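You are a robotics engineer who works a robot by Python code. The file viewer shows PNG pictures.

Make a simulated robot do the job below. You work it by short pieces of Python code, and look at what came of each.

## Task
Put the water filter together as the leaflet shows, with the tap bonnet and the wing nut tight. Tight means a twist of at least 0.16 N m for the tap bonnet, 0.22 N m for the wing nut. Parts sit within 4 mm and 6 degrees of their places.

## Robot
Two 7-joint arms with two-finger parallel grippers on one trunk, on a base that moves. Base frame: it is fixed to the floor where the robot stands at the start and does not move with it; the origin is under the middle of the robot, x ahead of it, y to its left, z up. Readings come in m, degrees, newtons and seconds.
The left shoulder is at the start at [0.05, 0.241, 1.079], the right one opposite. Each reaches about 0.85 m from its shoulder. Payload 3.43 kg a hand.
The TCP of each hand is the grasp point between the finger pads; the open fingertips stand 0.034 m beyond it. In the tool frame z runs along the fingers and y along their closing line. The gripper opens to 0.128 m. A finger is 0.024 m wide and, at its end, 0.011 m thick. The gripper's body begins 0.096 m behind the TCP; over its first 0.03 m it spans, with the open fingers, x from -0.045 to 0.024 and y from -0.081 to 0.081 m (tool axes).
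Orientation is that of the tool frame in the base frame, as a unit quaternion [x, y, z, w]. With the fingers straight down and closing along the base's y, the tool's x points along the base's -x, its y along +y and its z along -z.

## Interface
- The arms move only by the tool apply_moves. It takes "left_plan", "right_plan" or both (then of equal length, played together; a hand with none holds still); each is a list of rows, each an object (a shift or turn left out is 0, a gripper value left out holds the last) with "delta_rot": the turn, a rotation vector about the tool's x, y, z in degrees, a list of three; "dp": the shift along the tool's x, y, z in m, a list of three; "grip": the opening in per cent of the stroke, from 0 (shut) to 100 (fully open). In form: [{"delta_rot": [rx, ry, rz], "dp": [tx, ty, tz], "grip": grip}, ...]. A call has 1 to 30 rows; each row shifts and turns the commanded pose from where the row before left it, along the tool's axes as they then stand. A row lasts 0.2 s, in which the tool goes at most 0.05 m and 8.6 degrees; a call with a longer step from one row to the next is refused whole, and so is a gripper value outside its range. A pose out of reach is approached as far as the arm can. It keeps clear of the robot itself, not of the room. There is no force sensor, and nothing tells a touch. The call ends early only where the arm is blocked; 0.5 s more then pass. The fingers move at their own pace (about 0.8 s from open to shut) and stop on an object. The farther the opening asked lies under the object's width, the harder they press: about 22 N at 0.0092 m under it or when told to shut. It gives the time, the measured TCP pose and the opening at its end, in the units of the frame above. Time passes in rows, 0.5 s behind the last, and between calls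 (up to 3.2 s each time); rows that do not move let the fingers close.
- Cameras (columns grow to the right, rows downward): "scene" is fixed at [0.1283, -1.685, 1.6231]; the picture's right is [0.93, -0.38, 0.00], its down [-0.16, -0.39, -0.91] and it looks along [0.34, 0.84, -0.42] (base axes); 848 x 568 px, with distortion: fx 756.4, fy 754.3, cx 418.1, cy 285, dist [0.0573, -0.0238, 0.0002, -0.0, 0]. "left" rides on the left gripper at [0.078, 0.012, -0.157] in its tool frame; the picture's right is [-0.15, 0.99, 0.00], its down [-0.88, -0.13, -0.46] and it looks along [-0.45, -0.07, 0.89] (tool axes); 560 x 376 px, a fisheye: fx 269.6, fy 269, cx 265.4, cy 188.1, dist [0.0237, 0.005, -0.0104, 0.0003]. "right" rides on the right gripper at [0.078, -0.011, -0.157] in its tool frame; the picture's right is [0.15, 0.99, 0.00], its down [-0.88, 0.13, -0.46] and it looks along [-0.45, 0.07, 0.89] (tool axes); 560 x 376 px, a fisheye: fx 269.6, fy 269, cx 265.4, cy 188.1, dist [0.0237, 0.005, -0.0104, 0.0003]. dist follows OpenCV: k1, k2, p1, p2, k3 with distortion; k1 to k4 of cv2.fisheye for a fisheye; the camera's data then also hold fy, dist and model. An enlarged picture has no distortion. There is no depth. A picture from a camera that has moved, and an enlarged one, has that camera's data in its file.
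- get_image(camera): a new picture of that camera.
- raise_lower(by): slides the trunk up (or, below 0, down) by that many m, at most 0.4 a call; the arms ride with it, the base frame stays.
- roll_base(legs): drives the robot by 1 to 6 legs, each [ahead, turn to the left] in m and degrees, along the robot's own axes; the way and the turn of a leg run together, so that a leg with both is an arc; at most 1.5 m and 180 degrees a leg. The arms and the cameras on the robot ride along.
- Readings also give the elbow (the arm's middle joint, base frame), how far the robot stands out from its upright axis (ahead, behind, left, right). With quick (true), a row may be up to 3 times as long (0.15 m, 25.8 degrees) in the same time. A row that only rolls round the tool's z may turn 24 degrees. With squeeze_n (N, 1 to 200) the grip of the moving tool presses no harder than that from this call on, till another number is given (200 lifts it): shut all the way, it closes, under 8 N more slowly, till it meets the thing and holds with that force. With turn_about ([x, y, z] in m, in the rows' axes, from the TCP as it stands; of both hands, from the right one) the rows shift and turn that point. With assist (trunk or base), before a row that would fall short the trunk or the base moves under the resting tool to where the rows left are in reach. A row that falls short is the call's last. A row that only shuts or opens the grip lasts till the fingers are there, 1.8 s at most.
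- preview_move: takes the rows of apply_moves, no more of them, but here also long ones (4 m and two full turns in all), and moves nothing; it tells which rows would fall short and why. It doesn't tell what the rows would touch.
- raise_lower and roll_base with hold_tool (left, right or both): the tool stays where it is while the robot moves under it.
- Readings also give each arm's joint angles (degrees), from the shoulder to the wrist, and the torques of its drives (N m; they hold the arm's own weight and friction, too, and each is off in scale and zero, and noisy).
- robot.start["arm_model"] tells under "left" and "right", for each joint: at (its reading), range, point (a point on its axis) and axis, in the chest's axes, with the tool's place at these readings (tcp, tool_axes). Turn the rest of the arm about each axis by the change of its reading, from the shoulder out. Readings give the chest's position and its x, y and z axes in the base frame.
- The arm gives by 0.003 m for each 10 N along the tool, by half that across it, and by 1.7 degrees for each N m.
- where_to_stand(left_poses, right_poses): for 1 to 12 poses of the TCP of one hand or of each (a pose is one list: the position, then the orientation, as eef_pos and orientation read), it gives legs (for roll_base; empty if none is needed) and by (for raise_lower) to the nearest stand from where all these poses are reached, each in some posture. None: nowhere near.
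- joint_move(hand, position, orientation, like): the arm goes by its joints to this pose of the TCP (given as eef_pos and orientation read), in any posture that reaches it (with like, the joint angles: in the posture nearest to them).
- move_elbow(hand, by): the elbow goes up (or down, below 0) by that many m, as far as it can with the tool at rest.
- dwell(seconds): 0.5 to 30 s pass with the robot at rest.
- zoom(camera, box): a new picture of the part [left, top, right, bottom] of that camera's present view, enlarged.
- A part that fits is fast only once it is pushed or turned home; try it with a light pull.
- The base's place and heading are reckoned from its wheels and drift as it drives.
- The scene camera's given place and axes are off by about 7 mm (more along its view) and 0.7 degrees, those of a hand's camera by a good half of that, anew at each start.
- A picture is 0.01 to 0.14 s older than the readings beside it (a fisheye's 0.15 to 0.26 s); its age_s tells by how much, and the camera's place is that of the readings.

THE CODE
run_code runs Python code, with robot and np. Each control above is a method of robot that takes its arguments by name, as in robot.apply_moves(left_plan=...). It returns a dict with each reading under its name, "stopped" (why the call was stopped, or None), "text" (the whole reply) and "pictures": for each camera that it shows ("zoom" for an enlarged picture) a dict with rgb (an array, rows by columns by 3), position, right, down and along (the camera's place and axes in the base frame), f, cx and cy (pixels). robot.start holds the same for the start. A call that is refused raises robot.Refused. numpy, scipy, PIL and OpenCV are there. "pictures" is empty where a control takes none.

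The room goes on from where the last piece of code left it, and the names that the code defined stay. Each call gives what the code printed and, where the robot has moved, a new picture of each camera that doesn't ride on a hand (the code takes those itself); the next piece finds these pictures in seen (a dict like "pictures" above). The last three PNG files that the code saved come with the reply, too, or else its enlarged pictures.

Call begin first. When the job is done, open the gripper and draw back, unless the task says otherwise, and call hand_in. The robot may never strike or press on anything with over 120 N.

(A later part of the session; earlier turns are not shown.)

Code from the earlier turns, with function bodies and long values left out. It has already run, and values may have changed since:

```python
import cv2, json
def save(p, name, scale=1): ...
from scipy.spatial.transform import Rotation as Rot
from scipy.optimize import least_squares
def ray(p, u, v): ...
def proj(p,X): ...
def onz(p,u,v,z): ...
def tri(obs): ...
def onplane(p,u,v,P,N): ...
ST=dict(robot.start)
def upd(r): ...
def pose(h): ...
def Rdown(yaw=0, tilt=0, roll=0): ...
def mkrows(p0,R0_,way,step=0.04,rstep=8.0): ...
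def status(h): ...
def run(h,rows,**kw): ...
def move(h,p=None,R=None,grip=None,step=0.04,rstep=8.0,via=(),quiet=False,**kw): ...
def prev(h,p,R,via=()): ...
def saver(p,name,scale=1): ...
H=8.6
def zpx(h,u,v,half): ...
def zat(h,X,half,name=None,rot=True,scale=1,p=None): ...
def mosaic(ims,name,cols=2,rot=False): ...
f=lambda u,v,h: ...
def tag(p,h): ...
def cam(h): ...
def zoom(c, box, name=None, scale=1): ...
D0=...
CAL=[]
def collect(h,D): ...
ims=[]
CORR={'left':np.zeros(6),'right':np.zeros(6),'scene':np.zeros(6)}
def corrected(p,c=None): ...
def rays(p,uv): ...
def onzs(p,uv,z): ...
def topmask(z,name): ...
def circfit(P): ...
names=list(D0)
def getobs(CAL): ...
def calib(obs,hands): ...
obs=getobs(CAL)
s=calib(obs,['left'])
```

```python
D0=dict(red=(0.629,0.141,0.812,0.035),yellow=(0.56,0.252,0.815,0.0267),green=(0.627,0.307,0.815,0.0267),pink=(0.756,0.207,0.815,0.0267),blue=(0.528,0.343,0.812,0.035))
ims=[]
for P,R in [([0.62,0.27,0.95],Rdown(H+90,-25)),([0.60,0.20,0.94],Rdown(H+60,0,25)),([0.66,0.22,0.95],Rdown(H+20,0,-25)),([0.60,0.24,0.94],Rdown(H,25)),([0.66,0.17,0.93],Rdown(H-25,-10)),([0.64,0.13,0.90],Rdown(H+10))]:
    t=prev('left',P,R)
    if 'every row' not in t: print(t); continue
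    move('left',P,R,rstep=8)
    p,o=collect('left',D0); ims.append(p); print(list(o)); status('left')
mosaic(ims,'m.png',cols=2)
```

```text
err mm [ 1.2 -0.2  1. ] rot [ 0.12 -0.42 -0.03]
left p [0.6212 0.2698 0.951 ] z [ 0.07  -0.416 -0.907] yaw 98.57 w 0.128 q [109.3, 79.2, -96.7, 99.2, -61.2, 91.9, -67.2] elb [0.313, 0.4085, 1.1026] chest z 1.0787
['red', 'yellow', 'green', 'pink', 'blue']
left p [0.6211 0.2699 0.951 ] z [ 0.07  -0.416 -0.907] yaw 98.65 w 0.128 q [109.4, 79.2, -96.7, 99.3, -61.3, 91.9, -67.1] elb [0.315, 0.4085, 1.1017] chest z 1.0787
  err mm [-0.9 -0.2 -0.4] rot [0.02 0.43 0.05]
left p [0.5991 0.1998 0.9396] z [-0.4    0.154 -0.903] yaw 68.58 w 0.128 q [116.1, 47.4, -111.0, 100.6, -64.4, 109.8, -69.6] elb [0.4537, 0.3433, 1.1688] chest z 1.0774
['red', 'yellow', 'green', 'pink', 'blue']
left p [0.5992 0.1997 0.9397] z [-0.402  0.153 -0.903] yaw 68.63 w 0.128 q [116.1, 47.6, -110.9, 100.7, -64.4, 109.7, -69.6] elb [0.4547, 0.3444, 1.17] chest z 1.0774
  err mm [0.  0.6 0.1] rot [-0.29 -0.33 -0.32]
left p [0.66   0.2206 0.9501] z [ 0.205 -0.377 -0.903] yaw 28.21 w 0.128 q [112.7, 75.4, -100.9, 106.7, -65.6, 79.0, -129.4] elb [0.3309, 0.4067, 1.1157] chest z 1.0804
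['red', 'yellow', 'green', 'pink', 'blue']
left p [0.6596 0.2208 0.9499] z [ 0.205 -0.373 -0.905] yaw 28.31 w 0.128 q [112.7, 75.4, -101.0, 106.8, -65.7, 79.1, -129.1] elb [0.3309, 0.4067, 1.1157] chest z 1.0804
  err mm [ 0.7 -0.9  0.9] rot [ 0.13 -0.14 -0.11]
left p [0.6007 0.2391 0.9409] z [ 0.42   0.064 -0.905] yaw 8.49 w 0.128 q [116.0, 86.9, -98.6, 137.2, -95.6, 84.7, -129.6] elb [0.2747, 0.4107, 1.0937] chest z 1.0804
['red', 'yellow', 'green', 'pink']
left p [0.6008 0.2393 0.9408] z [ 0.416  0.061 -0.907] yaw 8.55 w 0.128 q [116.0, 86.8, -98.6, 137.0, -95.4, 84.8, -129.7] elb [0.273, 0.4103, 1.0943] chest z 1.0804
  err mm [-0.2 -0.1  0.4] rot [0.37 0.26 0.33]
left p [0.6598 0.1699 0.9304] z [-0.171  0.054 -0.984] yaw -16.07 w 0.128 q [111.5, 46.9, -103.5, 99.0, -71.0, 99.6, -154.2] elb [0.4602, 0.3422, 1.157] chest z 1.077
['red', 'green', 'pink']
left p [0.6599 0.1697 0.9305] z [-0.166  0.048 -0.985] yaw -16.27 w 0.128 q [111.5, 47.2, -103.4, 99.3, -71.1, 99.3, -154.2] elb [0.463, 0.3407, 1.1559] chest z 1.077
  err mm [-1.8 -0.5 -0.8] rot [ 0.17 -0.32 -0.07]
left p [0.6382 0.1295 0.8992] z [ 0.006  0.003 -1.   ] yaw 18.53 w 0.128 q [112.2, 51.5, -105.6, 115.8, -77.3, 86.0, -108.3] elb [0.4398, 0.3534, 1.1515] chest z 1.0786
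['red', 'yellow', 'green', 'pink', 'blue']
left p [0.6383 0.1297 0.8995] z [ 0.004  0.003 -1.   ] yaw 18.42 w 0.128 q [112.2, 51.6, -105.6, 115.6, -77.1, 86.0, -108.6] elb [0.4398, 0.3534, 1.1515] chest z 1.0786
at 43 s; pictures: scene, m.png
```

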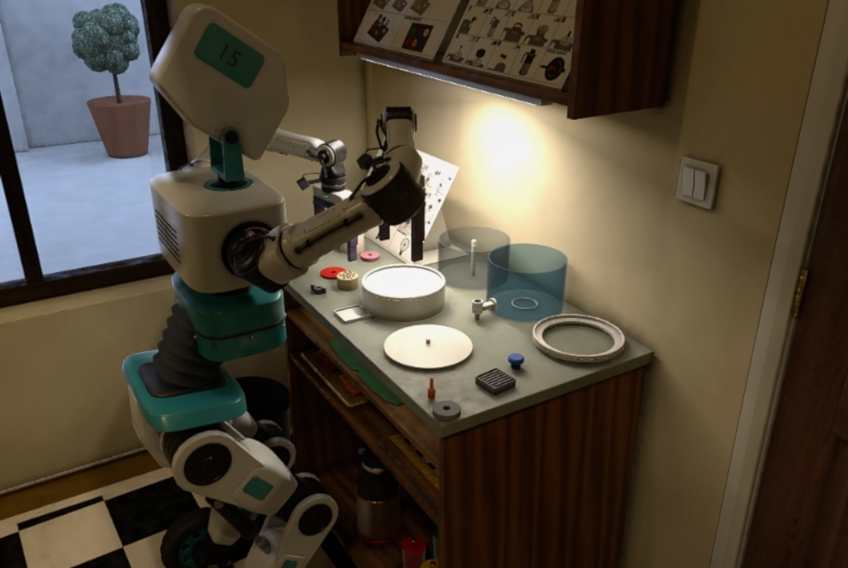

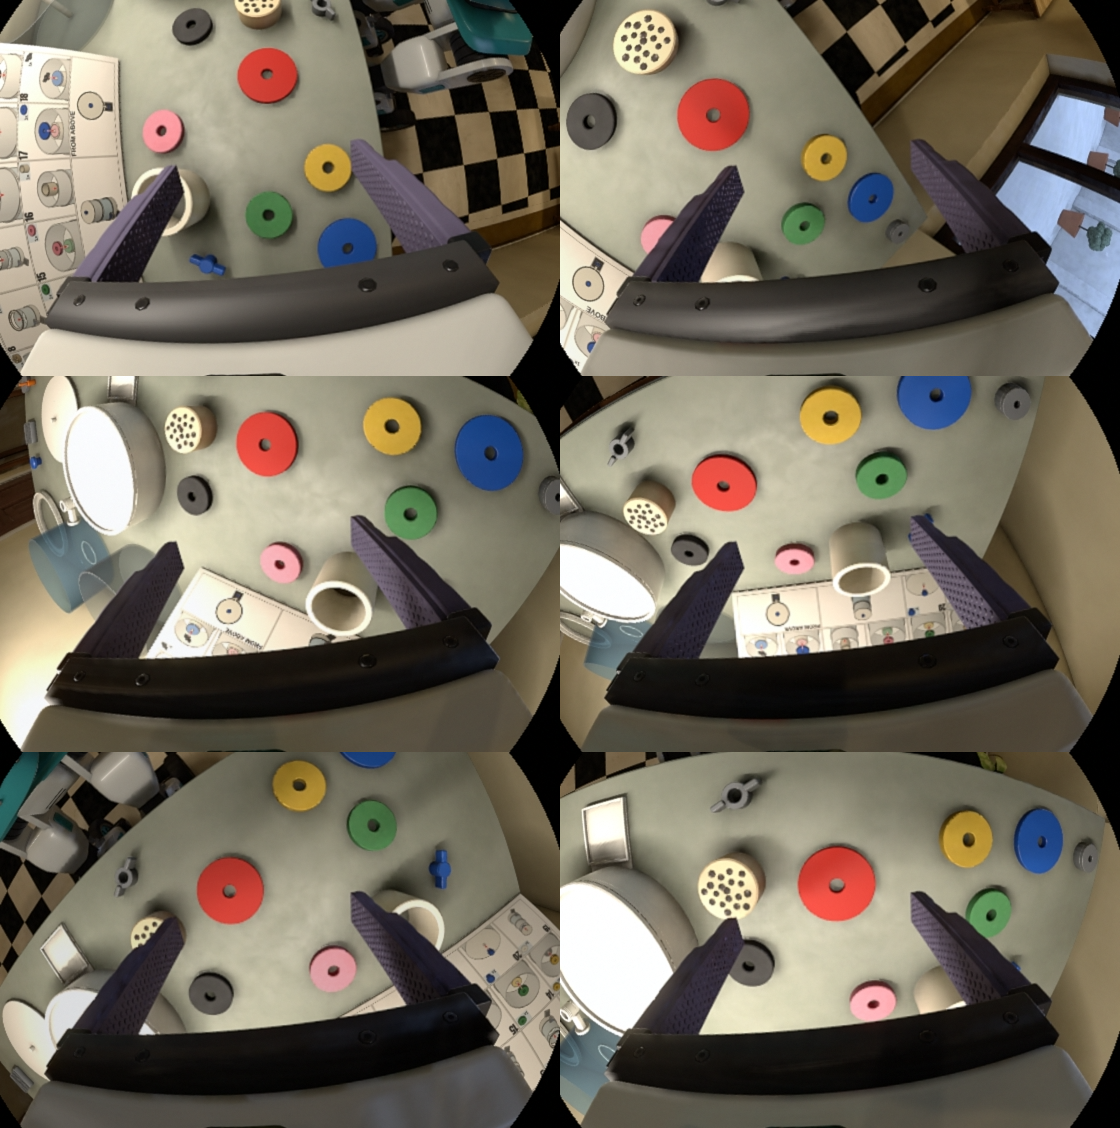

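```python
from scipy.ndimage import map_coordinates
def circ3(c,r,n=120,a0=0,a1=360,R=None):
    a=np.radians(np.linspace(a0,a1,n,endpoint=(a1-a0<360))); P=np.c_[r*np.cos(a),r*np.sin(a),0*a]
    if R is not None: P=R.apply(P)
    return P+np.array(c)
def limg(p):
    if '_L' not in p: p['_L']=np.log(cv2.GaussianBlur(np.asarray(p['rgb']).astype(np.float32),(0,0),1.0)+25)
    return p['_L']
def edges(p,uv,nrm,k=8,sign=0,thr=0.02):
    L=limg(p); ts=np.arange(-k,k+0.01,0.5)
    pts=uv[:,None,:]+ts[None,:,None]*nrm[:,None,:]
    prof=np.stack([map_coordinates(L[...,c],[pts[...,1],pts[...,0]],order=1,mode='nearest') for c in range(3)],-1)
    g=np.gradient(prof,0.5,axis=1); m=np.linalg.norm(g,axis=2) if sign==0 else sign*g.sum(2)/1.7
    i=np.argmax(m,1); ok=(i>0)&(i<len(ts)-1); i=np.clip(i,1,len(ts)-2); ar=np.arange(len(uv))
    a,b,c=m[ar,i-1],m[ar,i],m[ar,i+1]; off=0.5*(a-c)/np.minimum(a-2*b+c,-1e-9)
    e=uv+(ts[i]+0.5*np.clip(off,-1,1))[:,None]*nrm
    hh,ww=L.shape[:2]
    ok&=(b>thr)&(e[:,0]>2)&(e[:,0]<ww-3)&(e[:,1]>2)&(e[:,1]<hh-3)
    return e,ok
def circ_edges(p,c,r,k=8,sign=0,a0=0,a1=360,n=120,R=None,thr=0.02):
    q=corrected(p)
    uv=proj(q,circ3(c,r,n,a0,a1,R)); t=np.gradient(uv,axis=0); nr=np.c_[t[:,1],-t[:,0]]; nr/=np.linalg.norm(nr,axis=1)[:,None]
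    out=proj(q,circ3(c,r*1.02,n,a0,a1,R))-uv; nr*=np.sign((nr*out).sum(1))[:,None]
    e,ok=edges(p,uv,nr,k,sign,thr); return e[ok]
def getobs(CAL):
    obs=[]
    for i,c in enumerate(CAL):
        for n,z in c['z'].items():
            if n not in names: continue
            e=topmask(z,n)
            if e is None or len(e)<30: continue
            zz=D0[n][2]; x,res=circfit(onzs(corrected(z),e,zz))
            if abs(x[2]-D0[n][3])>0.003: continue
            e=circ_edges(z,[x[0],x[1],zz],x[2],k=7)
            x,res=circfit(onzs(corrected(z),e,zz)); ok=np.abs(res)<0.0004
            if ok.sum()>70: obs.append((i,n,z,e[ok][::2]))
    return obs
def perturbed(q,p,w):
    # pose-reading noise: rotation about the TCP, and a shift
    dR=Rot.from_rotvec(w[3:]); q=dict(q); q['position']=p['tp']+dR.apply(q['position']-p['tp'])+w[:3]
    for k in('right','down','along'): q[k]=dR.apply(q[k])
    return q
def calib(obs,hands):
    views=sorted({o[0] for o in obs}); nh=6*len(hands); nd=4*len(names)
    x0=np.r_[np.zeros(nh),np.array([D0[n] for n in names]).ravel(),np.zeros(6*len(views))]
    def f(x):
        out=[]
        for i,n,z,e in obs:
            k=hands.index(z['hand']); d=x[nh+4*names.index(n):][:4]; w=x[nh+nd+6*views.index(i):][:6]
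            P=onzs(perturbed(corrected(z,x[6*k:6*k+6]),z,w),e,d[2]); out.append((np.hypot(P[:,0]-d[0],P[:,1]-d[1])-d[3])/0.0006)
        W=x[nh+nd:].reshape(-1,6)/np.r_[[0.0002]*3,[np.radians(0.12)]*3]
        C=x[:nh].reshape(-1,6)/np.r_[[0.004]*3,[np.radians(0.5)]*3]
        return np.concatenate(out+[W.ravel(),C.ravel(),(x[nh:nh+nd]-x0[nh:nh+nd])/0.02])
    s=least_squares(f,x0,x_scale=0.001); cov=np.linalg.inv(s.jac.T@s.jac); sd=np.sqrt(np.diag(cov))
    for k,h in enumerate(hands): print(h,s.x[6*k:6*k+3]*1000,np.degrees(s.x[6*k+3:6*k+6]),'sd',sd[6*k:6*k+3]*1000,np.degrees(sd[6*k+3:6*k+6]))
    print('rms mm',0.6*np.sqrt((s.fun[:-(len(x0))]**2).mean())); print(s.x[nh:nh+nd].reshape(-1,4))
    W=s.x[nh+nd:].reshape(-1,6); print(np.c_[views,W[:,:3]*1000,np.degrees(W[:,3:])].round(2))
    return s
obs=getobs(CAL); print(len(obs),[(o[0],o[1]) for o in obs])
s=calib(obs,['left'])
```

```text
47 [(0, 'red'), (0, 'yellow'), (0, 'green'), (0, 'pink'), (0, 'blue'), (1, 'red'), (1, 'yellow'), (1, 'green'), (1, 'pink'), (1, 'blue'), (2, 'yellow'), (2, 'green'), (2, 'pink'), (2, 'blue'), (3, 'red'), (3, 'yellow'), (3, 'green'), (4, 'red'), (4, 'yellow'), (4, 'green'), (4, 'pink'), (4, 'blue'), (5, 'red'), (5, 'yellow'), (5, 'green'), (5, 'pink'), (6, 'red'), (6, 'yellow'), (6, 'green'), (6, 'blue'), (7, 'red'), (7, 'yellow'), (7, 'green'), (7, 'pink'), (7, 'blue'), (8, 'red'), (8, 'yellow'), (8, 'green'), (8, 'pink'), (9, 'red'), (9, 'green'), (9, 'pink'), (10, 'red'), (10, 'yellow'), (10, 'green'), (10, 'pink'), (10, 'blue')]
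left [-2.8601 -0.1247  8.7997] [-0.1201 -0.011   0.1851] sd [0.2805 0.2731 0.4937] [0.0544 0.0578 0.106 ]
rms mm 0.19111129940920457
[[0.6301 0.1394 0.8064 0.0357]
 [0.5586 0.252  0.8104 0.0271]
 [0.6257 0.3073 0.8108 0.027 ]
 [0.7586 0.2076 0.8109 0.0271]
 [0.5308 0.3471 0.8065 0.0361]]
[[ 0.   -0.4  -0.16 -0.27 -0.17  0.23 -0.11]
 [ 1.   -0.18  0.06 -0.4   0.04  0.1   0.13]
 [ 2.    0.01 -0.16  0.29 -0.03 -0.06 -0.08]
 [ 3.    0.01 -0.07 -0.14  0.03  0.01  0.06]
 [ 4.    0.01 -0.02 -0.21  0.02  0.09  0.02]
 [ 5.    0.27 -0.19 -0.23 -0.06 -0.08 -0.11]
 [ 6.    0.1   0.39  0.11  0.19  0.02  0.03]
 [ 7.   -0.18  0.52  0.51  0.19 -0.02  0.04]
 [ 8.    0.32  0.06  0.03 -0.1   0.07 -0.04]
 [ 9.    0.14 -0.3   0.37 -0.06 -0.12  0.06]
 [10.   -0.11 -0.13 -0.06 -0.07 -0.08 -0.03]]
at 43 s; pictures: none, as the robot has not moved
```

```python
CORR['left']=s.x[:6].copy()
for n,d in zip(names,s.x[6:26].reshape(-1,4)): D0[n]=tuple(d)
def overlay(p,curves,scale=1,colors=None,dots=False):
    im=np.ascontiguousarray(np.asarray(p['rgb']).astype(np.uint8))
    if scale!=1: im=cv2.resize(im,None,fx=scale,fy=scale,interpolation=cv2.INTER_CUBIC)
    q=corrected(p); cols=colors or [(0,255,0),(255,0,255),(0,255,255),(255,255,0),(255,60,60),(80,120,255)]
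    for i,c in enumerate(curves):
        c=np.atleast_2d(c); uv=(proj(q,c)+0.5)*scale-0.5; col=cols[i%len(cols)]
        uv=np.clip(uv,-5000,5000)
        if len(c)==1: cv2.drawMarker(im,tuple(int(round(a)) for a in uv[0]),col,cv2.MARKER_CROSS,12,1)
        elif dots or len(c)>30:
            for a in uv: cv2.circle(im,tuple(int(round(b*16)) for b in a),14,col,-1,cv2.LINE_AA,4)
        else: cv2.polylines(im,[np.round(uv*16).astype(np.int32)],False,col,1,cv2.LINE_AA,4)
    return im
def tool2w(h,P):
    p,R=pose(h); return p+R.apply(P)
def fingercheck(h):
    w=ST[h+'_width']/2; ims=[]
    for sg in(-1,1):
        box=tool2w(h,[[-.012,sg*w,-0.02],[-.012,sg*w,.034],[.012,sg*w,.034],[.012,sg*w,-0.02],[.012,sg*w,.034],[.012,sg*(w+.011),.034]])
        z=zat(h,tool2w(h,[0,sg*w,0.025]),30); ims.append(overlay(z,[box]))
    return ims
move('left',[0.50,0.33,1.05],Rdown(H+20))
ims=fingercheck('left')
ims2=[]
for P,R in [([0.62,0.08,0.98],Rdown(H+20)),([0.63,0.11,0.92],Rdown(H+40,10)),([0.62,0.12,0.93],Rdown(H-40,0,20)),([0.60,0.11,0.95],Rdown(H-90)),([0.60,0.13,0.93],Rdown(H-90,-25)),([0.58,0.12,0.95],Rdown(H-170,0,-15)),([0.60,0.10,0.95],Rdown(H,25,15))]:
    via=[([0.60,0.10,0.97],Rdown(H-80))] if P==[0.60,0.10,0.95] else []
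    t=prev('right',P,R,via)
    if 'every row' not in t: print(t); continue
    move('right',P,R,rstep=8,via=via)
    p,o=collect('right',D0); ims2.append(p); print(list(o))
mosaic(ims+fingercheck('right'),'f.png')
mosaic(ims2,'m.png',cols=2)
```

```text
err mm [ 17.3 -20.4 -14.6] rot [ 0.05  0.25 -1.06]
left p [0.5173 0.3096 1.0354] z [-0.004  0.001 -1.   ] yaw 27.54 w 0.128 q [168.0, 81.1, -135.4, 113.6, -67.1, 115.4, -128.1] elb [0.2661, 0.4022, 1.138] chest z 1.0785
right hand would fall short: row 1 (row 1: the arm would meet the robot's body; short by 0.022 m and 1.0 degrees; no clear posture reaches the last pose from here; it does with the tool turned by [4.0, 14.0, 0.0] degrees about the base axes; with assist the robot looks for a place from which the rows are in reach)
right hand would fall short: row 1 (row 1: the arm would meet the robot's body; short by 0.021 m and 2.0 degrees; the last pose is in reach with the trunk moved by 0.05 m; with assist the robot looks for a place from which the rows are in reach)
  err mm [ 2.  -0.8 -1.1] rot [ 0.02  0.14 -0.15]
right p [0.622  0.1192 0.9289] z [ 0.177  0.292 -0.94 ] yaw -31.60 w 0.1283 q [115.9, -13.8, -100.6, 82.2, -76.7, 63.4, -44.1] elb [0.6083, -0.2475, 1.2006] chest z 1.0772
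['red', 'green', 'pink']
right hand would fall short: row 1 (row 1: the arm would meet the robot's body; short by 0.022 m and 38.0 degrees; no clear posture reaches the last pose from here; it does with the tool turned by [15.0, 2.0, 0.0] degrees about the base axes; with assist the robot looks for a place from which the rows are in reach)
  err mm [-1.9  0.1  0.4] rot [ 0.08 -0.11  0.18]
right p [0.5981 0.1301 0.9304] z [-0.063  0.419 -0.906] yaw -81.22 w 0.1283 q [111.0, -9.0, -99.3, 82.6, -66.7, 55.7, -2.3] elb [0.6291, -0.2687, 1.1849] chest z 1.0772
['red', 'yellow', 'green', 'pink']
  err mm [-0.7  0.   0.3] rot [-0.08 -0.11 -0.27]
right p [0.5793 0.12   0.9503] z [-0.08   0.244 -0.966] yaw -161.65 w 0.1283 q [116.5, -15.4, -99.0, 74.4, -56.9, 67.9, 75.2] elb [0.6066, -0.2375, 1.2086] chest z 1.0801
['red', 'yellow', 'blue']
right hand would fall short: row 1, 2, 3, 4 (row 1: the arm would meet the robot's body; short by 0.009 m and 23.0 degrees; another posture of the arm reaches the last pose; with assist the robot looks for a place from which the rows are in reach)
at 56 s; pictures: scene, f.png, m.png
```

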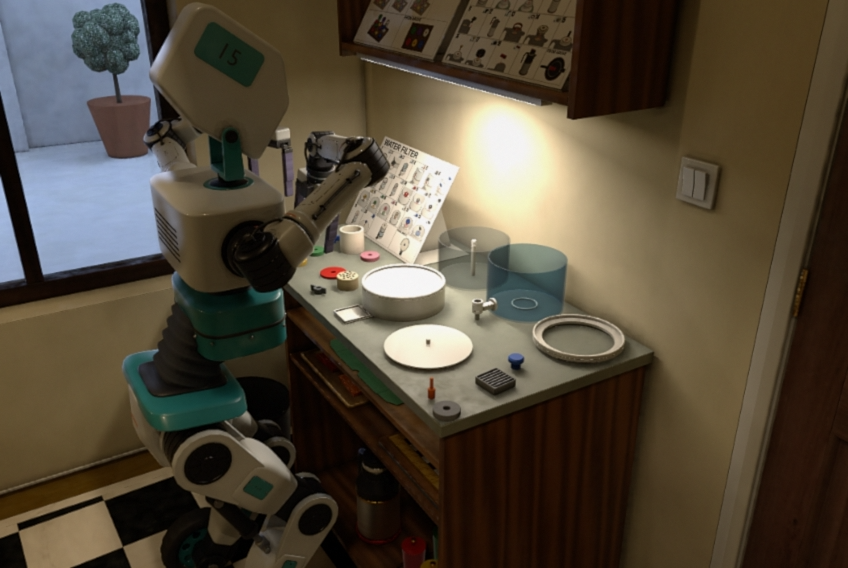

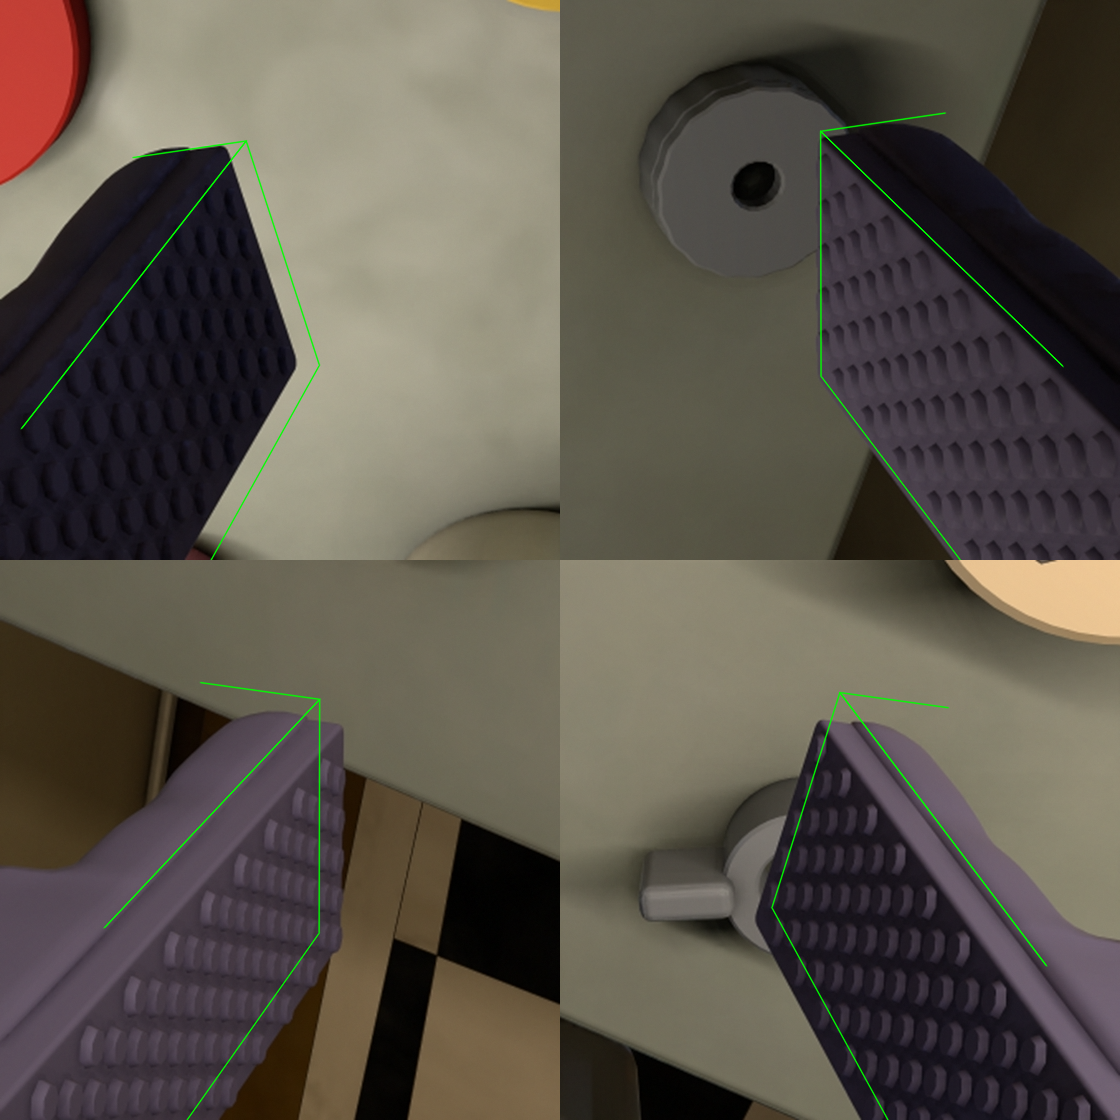

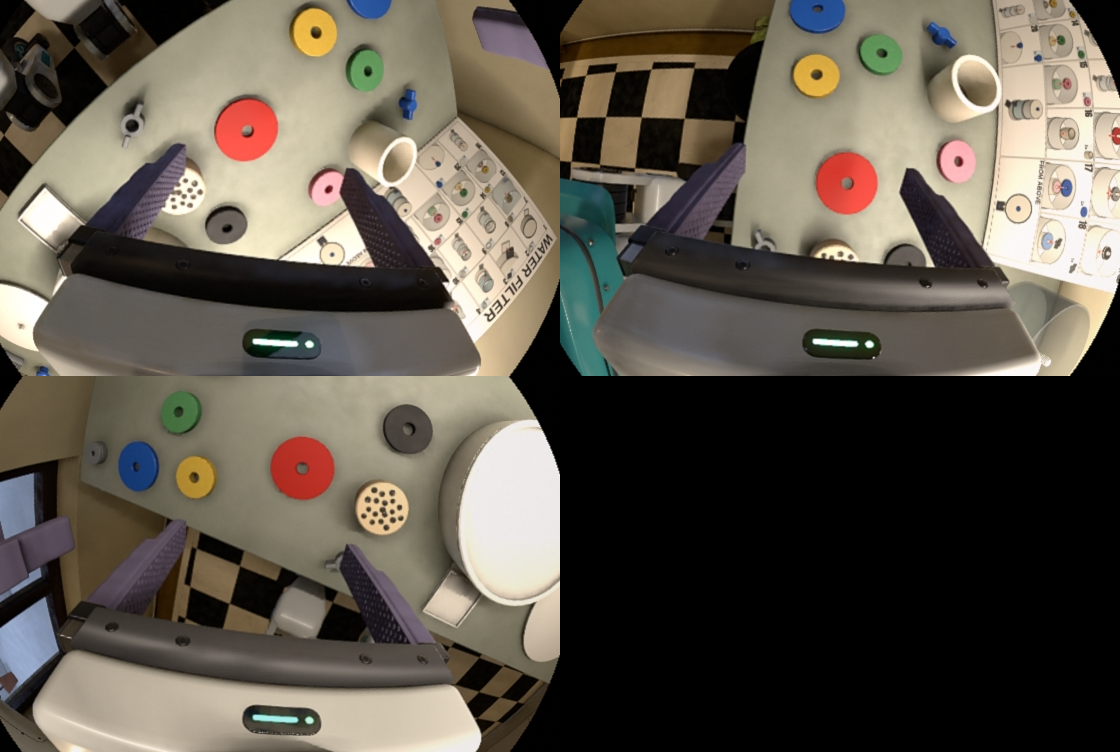

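```python
ims2=[]
for P,R in [([0.62,0.08,0.93],Rdown(H-120,-20,0)),([0.68,0.10,0.92],Rdown(H-70,-20,20)),([0.66,0.06,0.93],Rdown(H-20,10,25)),([0.62,0.02,0.97],Rdown(H+40,25,0)),([0.66,-0.02,1.0],Rdown(H,0,5))]:
    t=prev('right',P,R)
    if 'every row' not in t: print(t); continue
    move('right',P,R,rstep=8)
    p,o=collect('right',D0); ims2.append(p); print(list(o))
mosaic(ims2,'m.png',cols=2)
obs=getobs(CAL); print(len(obs),[(o[0],o[1]) for o in obs if o[0]>10])
s=calib(obs,['left','right'])
```

```text
err mm [ 1.  -0.4  0.8] rot [-0.08 -0.17  0.36]
right p [0.621  0.0796 0.9308] z [ 0.125  0.318 -0.94 ] yaw -111.04 w 0.1283 q [115.8, -5.3, -100.8, 91.9, -76.1, 60.6, 35.9] elb [0.6269, -0.2894, 1.2114] chest z 1.0801
['red', 'yellow', 'pink']
  err mm [ 1.  -0.8 -0.3] rot [ 0.03 -0.08 -0.12]
right p [0.681  0.0992 0.9197] z [ 0.121  0.454 -0.883] yaw -61.51 w 0.1283 q [106.3, -1.2, -99.3, 86.0, -83.1, 55.5, -24.8] elb [0.6511, -0.3063, 1.1612] chest z 1.0801
['red', 'pink']
  err mm [ 0.9  0.  -0.5] rot [ 0.06 -0.17  0.25]
right p [0.6609 0.06   0.9295] z [ 0.253  0.376 -0.891] yaw -11.08 w 0.1283 q [112.9, 1.2, -100.4, 98.5, -90.2, 60.0, -57.1] elb [0.6421, -0.3222, 1.1974] chest z 1.0801
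['red', 'green', 'pink']
  err mm [-0.7 -0.1 -0.3] rot [ 0.03 -0.49  0.25]
right p [0.6193 0.0199 0.9697] z [ 0.286  0.319 -0.904] yaw 48.85 w 0.1283 q [119.5, 4.8, -95.2, 108.5, -86.0, 67.5, -113.9] elb [0.6278, -0.3383, 1.2311] chest z 1.0803
['red', 'yellow', 'green', 'pink', 'blue']
  err mm [-0.5 -0.5  0.4] rot [-0.09  0.43 -0.08]
right p [ 0.6595 -0.0205  1.0004] z [-0.02   0.085 -0.996] yaw 8.48 w 0.1283 q [118.2, 4.4, -95.2, 84.1, -60.5, 85.5, -101.3] elb [0.6321, -0.3384, 1.2272] chest z 1.0799
['red', 'yellow', 'green', 'pink', 'blue']
73 [(11, 'red'), (11, 'green'), (11, 'pink'), (12, 'red'), (12, 'yellow'), (12, 'green'), (12, 'pink'), (13, 'red'), (13, 'yellow'), (13, 'blue'), (14, 'red'), (14, 'yellow'), (14, 'pink'), (15, 'red'), (15, 'pink'), (16, 'red'), (16, 'green'), (16, 'pink'), (17, 'red'), (17, 'yellow'), (17, 'pink'), (17, 'blue'), (18, 'red'), (18, 'yellow'), (18, 'green'), (18, 'blue')]
left [-3.3906  0.2711  9.8361] [-0.1084  0.0186  0.3776] sd [0.235  0.2401 0.3583] [0.0507 0.0522 0.0678]
right [ 3.9393 -0.7017 -5.9627] [ 0.0552  0.2304 -0.0352] sd [0.3214 0.2626 0.3659] [0.0536 0.0629 0.0711]
rms mm 0.2008279083540318
[[0.6295 0.14   0.8071 0.0356]
 [0.5589 0.2522 0.8113 0.0269]
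 [0.6257 0.3068 0.8116 0.0268]
 [0.7574 0.2073 0.8116 0.0269]
 [0.5315 0.3469 0.8072 0.0359]]
[[ 0.   -0.4  -0.18 -0.3  -0.18  0.25 -0.12]
 [ 1.   -0.08 -0.01 -0.38  0.03  0.09  0.11]
 [ 2.    0.12 -0.1   0.    0.01 -0.06 -0.11]
 [ 3.   -0.    0.1  -0.08  0.11 -0.02  0.03]
 [ 4.   -0.06  0.39 -0.26  0.1   0.07  0.02]
 [ 5.    0.27 -0.2  -0.27 -0.06 -0.01 -0.14]
 [ 6.    0.14  0.59  0.2   0.31 -0.02 -0.03]
 [ 7.   -0.37  0.48  0.59  0.16  0.1   0.03]
 [ 8.    0.34 -0.02  0.09 -0.17  0.04 -0.08]
 [ 9.   -0.07 -0.25  0.48 -0.01 -0.01  0.07]
 [10.   -0.45  0.21  0.09  0.02 -0.05 -0.  ]
 [11.   -0.94 -0.46 -0.01 -0.16  0.2  -0.12]
 [12.   -0.02  0.18 -0.1   0.07  0.07 -0.01]
 [13.    0.23 -0.49  0.1  -0.08 -0.08 -0.11]
 [14.    0.42 -0.21 -0.15 -0.16 -0.27 -0.05]
 [15.    0.12 -0.06 -0.08 -0.03 -0.17 -0.  ]
 [16.    0.48  0.05 -0.03 -0.16 -0.13 -0.07]
 [17.    0.45 -0.23  0.18 -0.14 -0.09  0.03]
 [18.   -0.15  0.19 -0.06  0.02  0.09  0.01]]
at 67 s; pictures: scene, m.png
```

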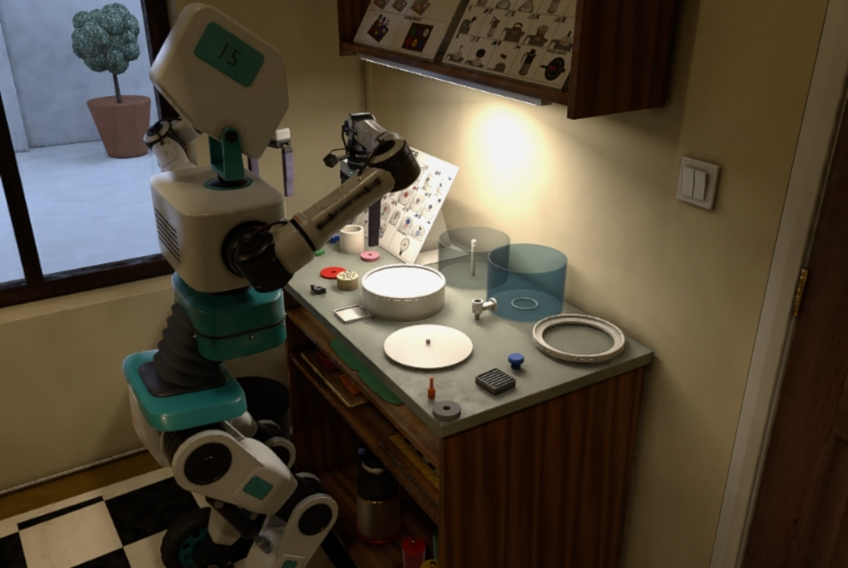

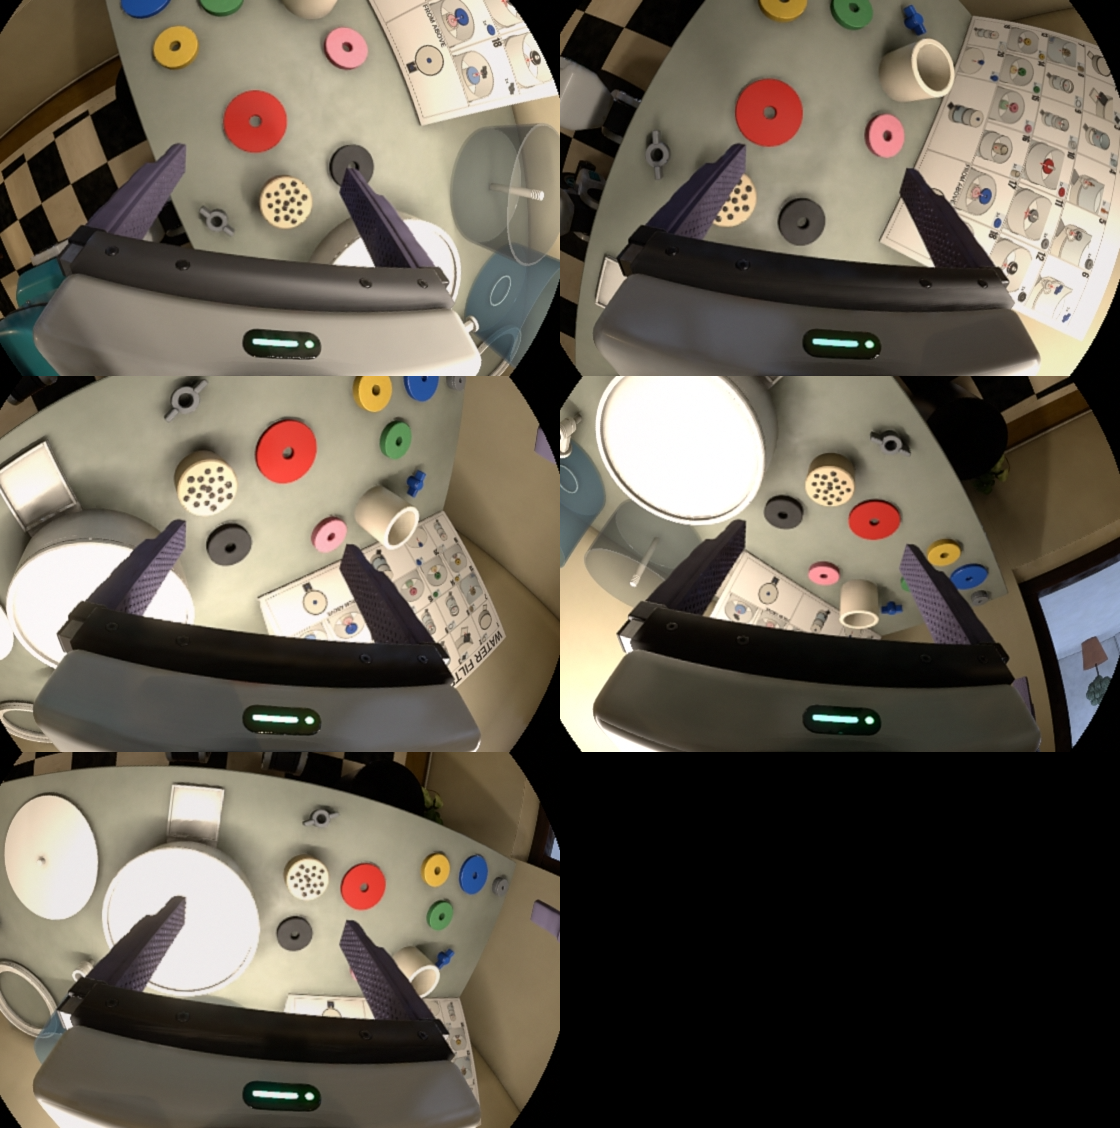

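```python
CORR['left']=s.x[:6].copy(); CORR['right']=s.x[6:12].copy()
for n,d in zip(names,s.x[12:32].reshape(-1,4)): D0[n]=tuple(d)
def grip(h,g,n=1,**kw):
    r=upd(robot.apply_moves(**{h+'_plan':[{'grip':float(g)}]+[{}]*(n-1)},**kw)); return ST[h+'_width']
ims=fingercheck('left')+fingercheck('right')
print(grip('left',8),grip('right',8))
ims+=fingercheck('left')[:1]+fingercheck('right')[:1]
for k,h in [(4,'left'),(5,'right')]:
    w=ST[h+'_width']/2
    bx=[tool2w(h,[[-.012,sg*w,-0.02],[-.012,sg*w,.034],[.012,sg*w,.034],[.012,sg*w,-0.02],[.012,sg*w,.034],[.012,sg*(w+.011),.034]]) for sg in(-1,1)]
    ims[k]=overlay(zat(h,tool2w(h,[0,0,0.02]),35),bx)
mosaic([ims[0],ims[1],ims[4],ims[2],ims[3],ims[5]],'f.png',cols=3)
```

```text
0.0107 0.0107
at 70 s; pictures: scene, f.png
```

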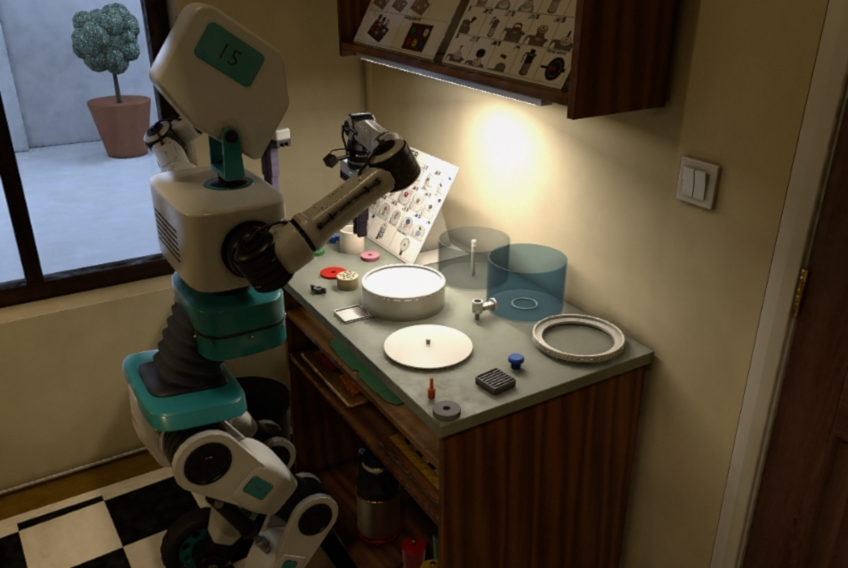

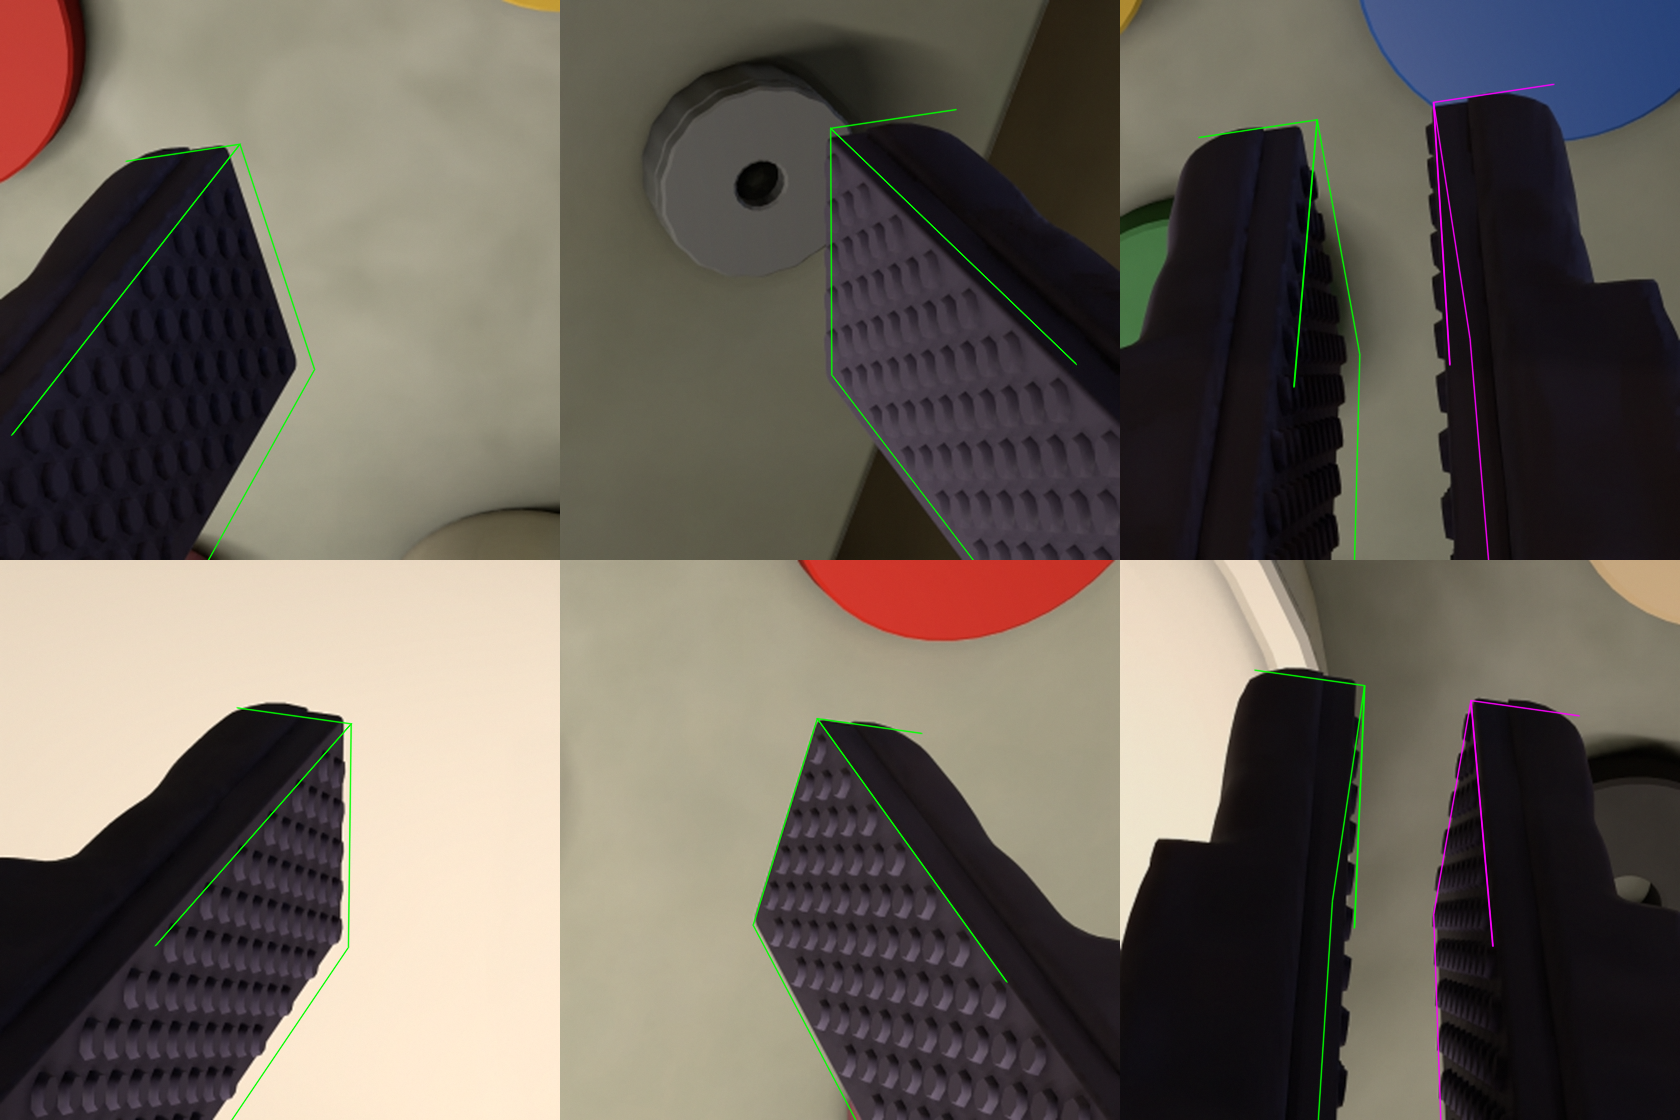

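```python
def camR(p):
    M=np.array([p['right'],p['down'],p['along']],float); U,_,Vt=np.linalg.svd(M); return Rot.from_matrix((U@Vt).T)
CIT={}
for h in('left','right'):
    ps=[c['raw'] for c in CAL if c['h']==h]
    Rm=Rot.concatenate([p['tR'].inv()*camR(p) for p in ps]).mean()
    ts=np.array([(camR(p)*Rm.inv()).inv().apply(p['position']-p['tp']) for p in ps])
    CIT[h]=(Rm,ts.mean(0)); print(h,ts.mean(0),ts.std(0)*1000,[round(np.degrees((Rm.inv()*p['tR'].inv()*camR(p)).magnitude()),2) for p in ps])
def tag(p,h):
    p['hand']=h
    if h!='scene':
        p['tR']=camR(p)*CIT[h][0].inv(); p['tp']=np.array(p['position'])-p['tR'].apply(CIT[h][1])
    return p
def t2w(p,P): return p['tp']+p['tR'].apply(P)
def w2t(p,P): return p['tR'].inv().apply(np.array(P)-p['tp'])
ims=[]
for h in('left','right'):
    w=ST[h+'_width']/2; z=zat(h,tool2w(h,[0.012,0,0.03]),18)
    bx=[t2w(z,[[.012,sg*w,0.0],[.012,sg*w,.034],[.012,sg*(w+.011),.034]]) for sg in(-1,1)]
    z2=dict(z); z2['rgb']=np.clip((np.asarray(z['rgb'])/255.)**0.55*255,0,255)
    ims.append(overlay(z2,bx)); print(z['f'],np.linalg.norm(t2w(z,[.012,0,.034])-corrected(z)['position']))
mosaic(ims,'f.png')
```

```text
left [ 0.0778  0.0117 -0.1564] [0.8794 0.7147 0.8414] [np.float64(0.21), np.float64(0.13), np.float64(0.12), np.float64(0.22), np.float64(0.18), np.float64(0.09), np.float64(0.17), np.float64(0.1), np.float64(0.14), np.float64(0.25), np.float64(0.1)]
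right [ 0.0785 -0.0117 -0.1565] [0.9677 1.1259 0.5719] [np.float64(0.11), np.float64(0.19), np.float64(0.14), np.float64(0.14), np.float64(0.06), np.float64(0.17), np.float64(0.2), np.float64(0.06)]
2089.0 0.1913729379377978
2089.0 0.2091094367261106
at 70 s; pictures: f.png
```

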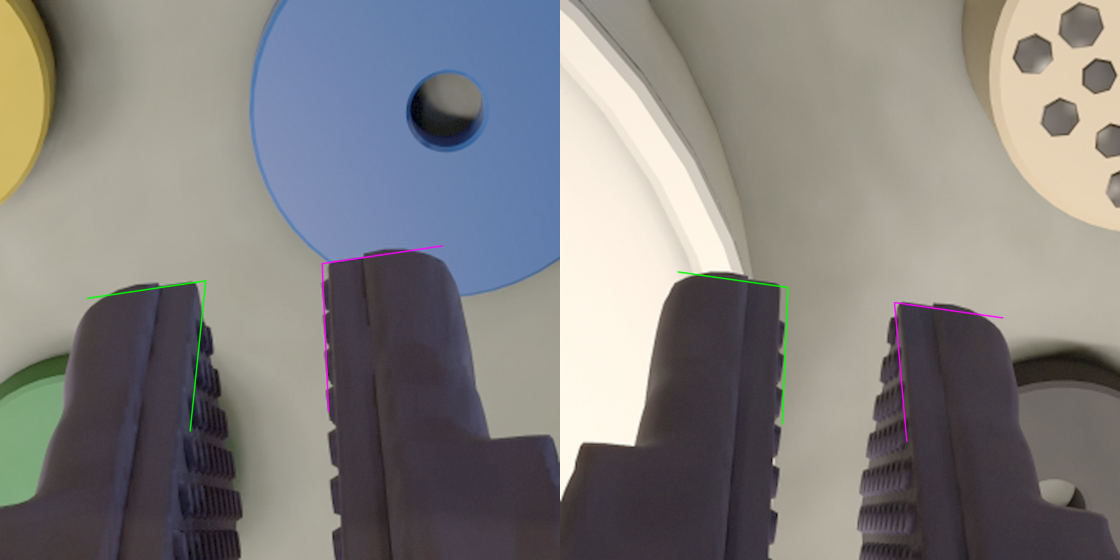

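```python
def variant(z,mode):
    q=dict(z); h=z['hand']; Rm,t=CIT[h]
    Rc=camR(z)*Rm.inv(); pc=np.array(z['position'])-Rc.apply(t)
    Rr=z['tR']; pr=z['tp']
    Ravg=Rot.concatenate([Rc,Rr]).mean()
    R,p={'cam':(Rc,pc),'read':(Rr,pr),'posread':(Rc,pr),'avg':(Ravg,pr)}[mode]
    q['tR']=R; q['tp']=p; q['position']=p+R.apply(t); q['right'],q['down'],q['along']=(R*Rm).as_matrix().T
    return q
import io,contextlib
for mode in('cam','read','posread','avg'):
    ob=[(i,n,variant(z,mode),e) for i,n,z,e in obs]
    with contextlib.redirect_stdout(io.StringIO()): s2=calib(ob,['left','right'])
    W=s2.x[32:].reshape(-1,6)
    print(mode,'cost',round(s2.cost,1),'pos sd',W[:,:3].std(0)*1000,'rot sd',np.degrees(W[:,3:]).std(0),'\n   ',s2.x[:3]*1000,np.degrees(s2.x[3:6]),s2.x[6:9]*1000,np.degrees(s2.x[9:12]))
for i in range(4):
    upd(robot.dwell(seconds=0.5)); p=cam('right'); print(pose('right')[0],p['tp'],(p['tR']*pose('right')[1].inv()).as_rotvec(degrees=True),p['position'],p['along'],ST['right_joint angles'])
```

```text
cam cost 304.7 pos sd [0.3487 0.2898 0.2416] rot sd [0.1298 0.1227 0.0684] 
    [-3.4019  0.2761  9.8523] [-0.1065  0.019   0.379 ] [ 3.9365 -0.6934 -5.9393] [ 0.0541  0.2304 -0.0326]
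read cost 263.9 pos sd [0.2778 0.2115 0.2337] rot sd [0.1    0.1062 0.0858] 
    [-3.6385  0.6137  7.7964] [-0.0432  0.0796  0.3284] [ 3.7963 -0.7788 -7.6211] [ 0.0412  0.2797 -0.1069]
posread cost 261.1 pos sd [0.2802 0.2155 0.2275] rot sd [0.0952 0.1033 0.0871] 
    [-3.5863  0.6061  7.9038] [-0.0337  0.0634  0.3601] [ 3.9737 -0.8205 -7.5973] [ 0.0267  0.241  -0.0816]
avg cost 259.7 pos sd [0.278  0.212  0.2299] rot sd [0.091  0.0983 0.0821] 
    [-3.6123  0.6099  7.8501] [-0.0384  0.0715  0.3443] [ 3.8851 -0.7998 -7.6092] [ 0.034   0.2603 -0.0943]
[ 0.6594 -0.0202  1.0003] [ 0.6592 -0.0204  1.0004] [-0.0053  0.0053 -0.0394] [ 0.5856 -0.0568  1.1555] [ 0.4234  0.2074 -0.8818] [118.3, 4.3, -95.3, 84.2, -60.7, 85.5, -101.4]
[ 0.6594 -0.0202  1.0003] [ 0.6592 -0.0204  1.0004] [-0.0046  0.0003 -0.04  ] [ 0.5856 -0.0568  1.1555] [ 0.4235  0.2074 -0.8818] [118.3, 4.3, -95.3, 84.2, -60.7, 85.5, -101.4]
[ 0.6594 -0.0202  1.0003] [ 0.6592 -0.0204  1.0004] [-0.0053  0.0028 -0.04  ] [ 0.5856 -0.0568  1.1555] [ 0.4235  0.2074 -0.8818] [118.3, 4.3, -95.3, 84.2, -60.7, 85.5, -101.4]
[ 0.6594 -0.0202  1.0003] [ 0.6592 -0.0204  1.0004] [-0.0053  0.0053 -0.0394] [ 0.5856 -0.0568  1.1555] [ 0.4234  0.2074 -0.8818] [118.3, 4.3, -95.3, 84.2, -60.7, 85.5, -101.4]
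at 72 s; pictures: scene
```

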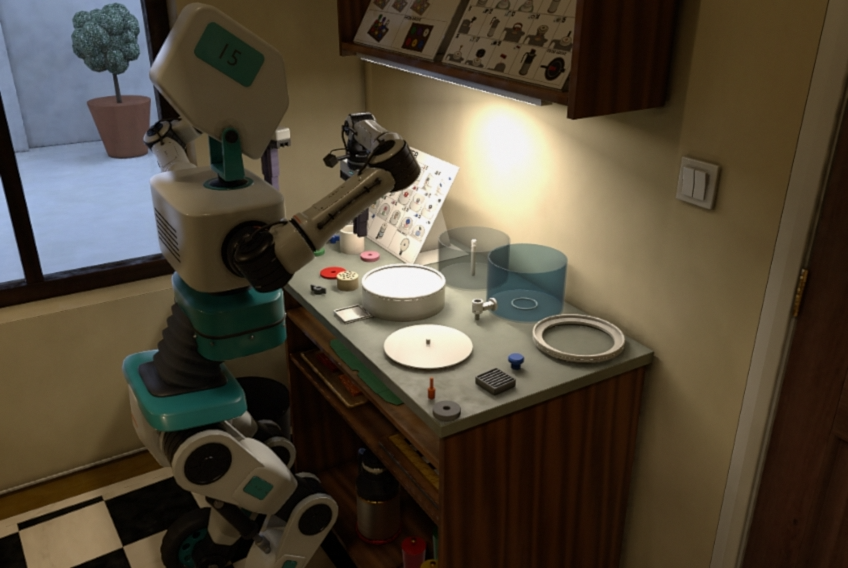

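```python
CORR['left']=(s.x[:6]+s2.x[:6])/2; CORR['right']=(s.x[6:12]+s2.x[6:12])/2
def tag(p,h):
    p['hand']=h
    if h!='scene':
        p['tp'],p['tR']=pose(h); p.update(variant(p,'avg'))
    return p
def rest(t=0.5): upd(robot.dwell(seconds=t))
def look(h): rest(); return cam(h)
def rel(h,d=(0,0,0),rv=(0,0,0),n=1,grip=None,**kw):
    # shift d and turn rv given in base axes, added to the commanded pose
    p0,R0_=pose(h); R1=Rot.from_rotvec(rv,degrees=True)*R0_
    dist=max(np.linalg.norm(d),1e-9); ang=max(np.linalg.norm(rv),1e-9)
    rows=mkrows(p0,R0_,[(p0+np.array(d),R1)],min(0.04,dist/n+1e-9),min(8,ang/n+1e-9))
    if grip is not None: rows[0]['grip']=float(grip)
    return run(h,rows,**kw)
move('right',[0.70,-0.25,1.0],Rdown(H),grip=100); rest(); p0,Rr0=pose('right')
for d in [(1,0,0)]*4+[(-1,0,0)]*4+[(0,1,0)]*3+[(0,-1,0)]*3+[(0,0,-1)]*3+[(0,0,1)]*3:
    rel('right',np.array(d)*0.0005); a=pose('right')[0]; rest(); print(d,((a-p0)*1000).round(1),((pose('right')[0]-p0)*1000).round(1),(pose('right')[1]*Rr0.inv()).as_rotvec(degrees=True).round(2),ST['chest position'][2])
```

```text
err mm [-2.4 -0.4  1.5] rot [ 0.24 -0.1  -0.34]
right p [ 0.6976 -0.2504  1.0015] z [ 0.002  0.004 -1.   ] yaw 8.26 w 0.1276 q [121.6, 41.4, -99.6, 107.5, -64.2, 93.9, -114.5] elb [0.5982, -0.5352, 1.2064] chest z 1.0802
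(1, 0, 0) [ 2.6 -0.9 -1.2] [ 2.6 -1.  -1.3] [ 0.01 -0.11  0.  ] 1.0802
(1, 0, 0) [ 2.6 -1.  -1.3] [ 2.6 -1.  -1.3] [ 0.01 -0.11  0.  ] 1.0802
(1, 0, 0) [ 3.1 -0.2  0.6] [ 3.  -0.3  0.7] [ 0.01 -0.11  0.  ] 1.0802
(1, 0, 0) [ 3.  -0.3  0.8] [ 3.  -0.3  0.8] [ 0.01 -0.11  0.  ] 1.0802
(-1, 0, 0) [ 3.  -0.3  0.7] [ 3.  -0.3  0.7] [ 0.01 -0.11  0.  ] 1.0802
(-1, 0, 0) [ 3.  -0.3  0.7] [ 3.  -0.3  0.7] [ 0.01 -0.11  0.  ] 1.0802
(-1, 0, 0) [ 1.1  1.3 -1.7] [ 1.2  1.4 -1.5] [ 0.01 -0.11  0.  ] 1.0802
(-1, 0, 0) [ 1.2  1.4 -1.5] [ 1.2  1.4 -1.6] [ 0.01 -0.11  0.  ] 1.0802
(0, 1, 0) [-0.1  0.3 -0.2] [-0.1  0.4  0. ] [ 0.01 -0.11  0.  ] 1.0802
(0, 1, 0) [ 1.6  1.8 -0.7] [ 1.6  1.8 -0.8] [ 0.01 -0.11  0.  ] 1.0802
(0, 1, 0) [ 1.6  1.7 -0.8] [ 1.6  1.7 -0.8] [ 0.01 -0.11  0.  ] 1.0802
(0, -1, 0) [ 1.6  1.7 -0.7] [ 1.6  1.7 -0.7] [ 0.01 -0.11  0.  ] 1.0802
(0, -1, 0) [ 0.2  0.3 -1. ] [ 0.2  0.3 -0.8] [ 0.01 -0.11  0.  ] 1.0802
(0, -1, 0) [ 0.3  0.3 -0.8] [ 0.2  0.3 -0.9] [ 0.01 -0.11  0.  ] 1.0802
(0, 0, -1) [ 0.5 -0.5 -2.7] [ 0.4 -0.6 -2.8] [ 0.01 -0.11  0.  ] 1.0802
(0, 0, -1) [ 0.4 -0.6 -2.8] [ 0.4 -0.6 -2.8] [ 0.01 -0.11  0.  ] 1.0802
(0, 0, -1) [-0.8  0.7 -2.2] [-0.9  0.6 -2.3] [ 0.01 -0.11  0.  ] 1.0802
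(0, 0, 1) [ 0.   0.7 -1.7] [ 0.   0.8 -1.6] [ 0.01 -0.11  0.  ] 1.0802
(0, 0, 1) [ 0.   0.8 -1.7] [ 0.   0.8 -1.7] [ 0.01 -0.11  0.  ] 1.0802
(0, 0, 1) [ 1.4  0.8 -0.6] [ 1.5  0.8 -0.5] [ 0.01 -0.11  0.  ] 1.0802
at 92 s; pictures: scene
```

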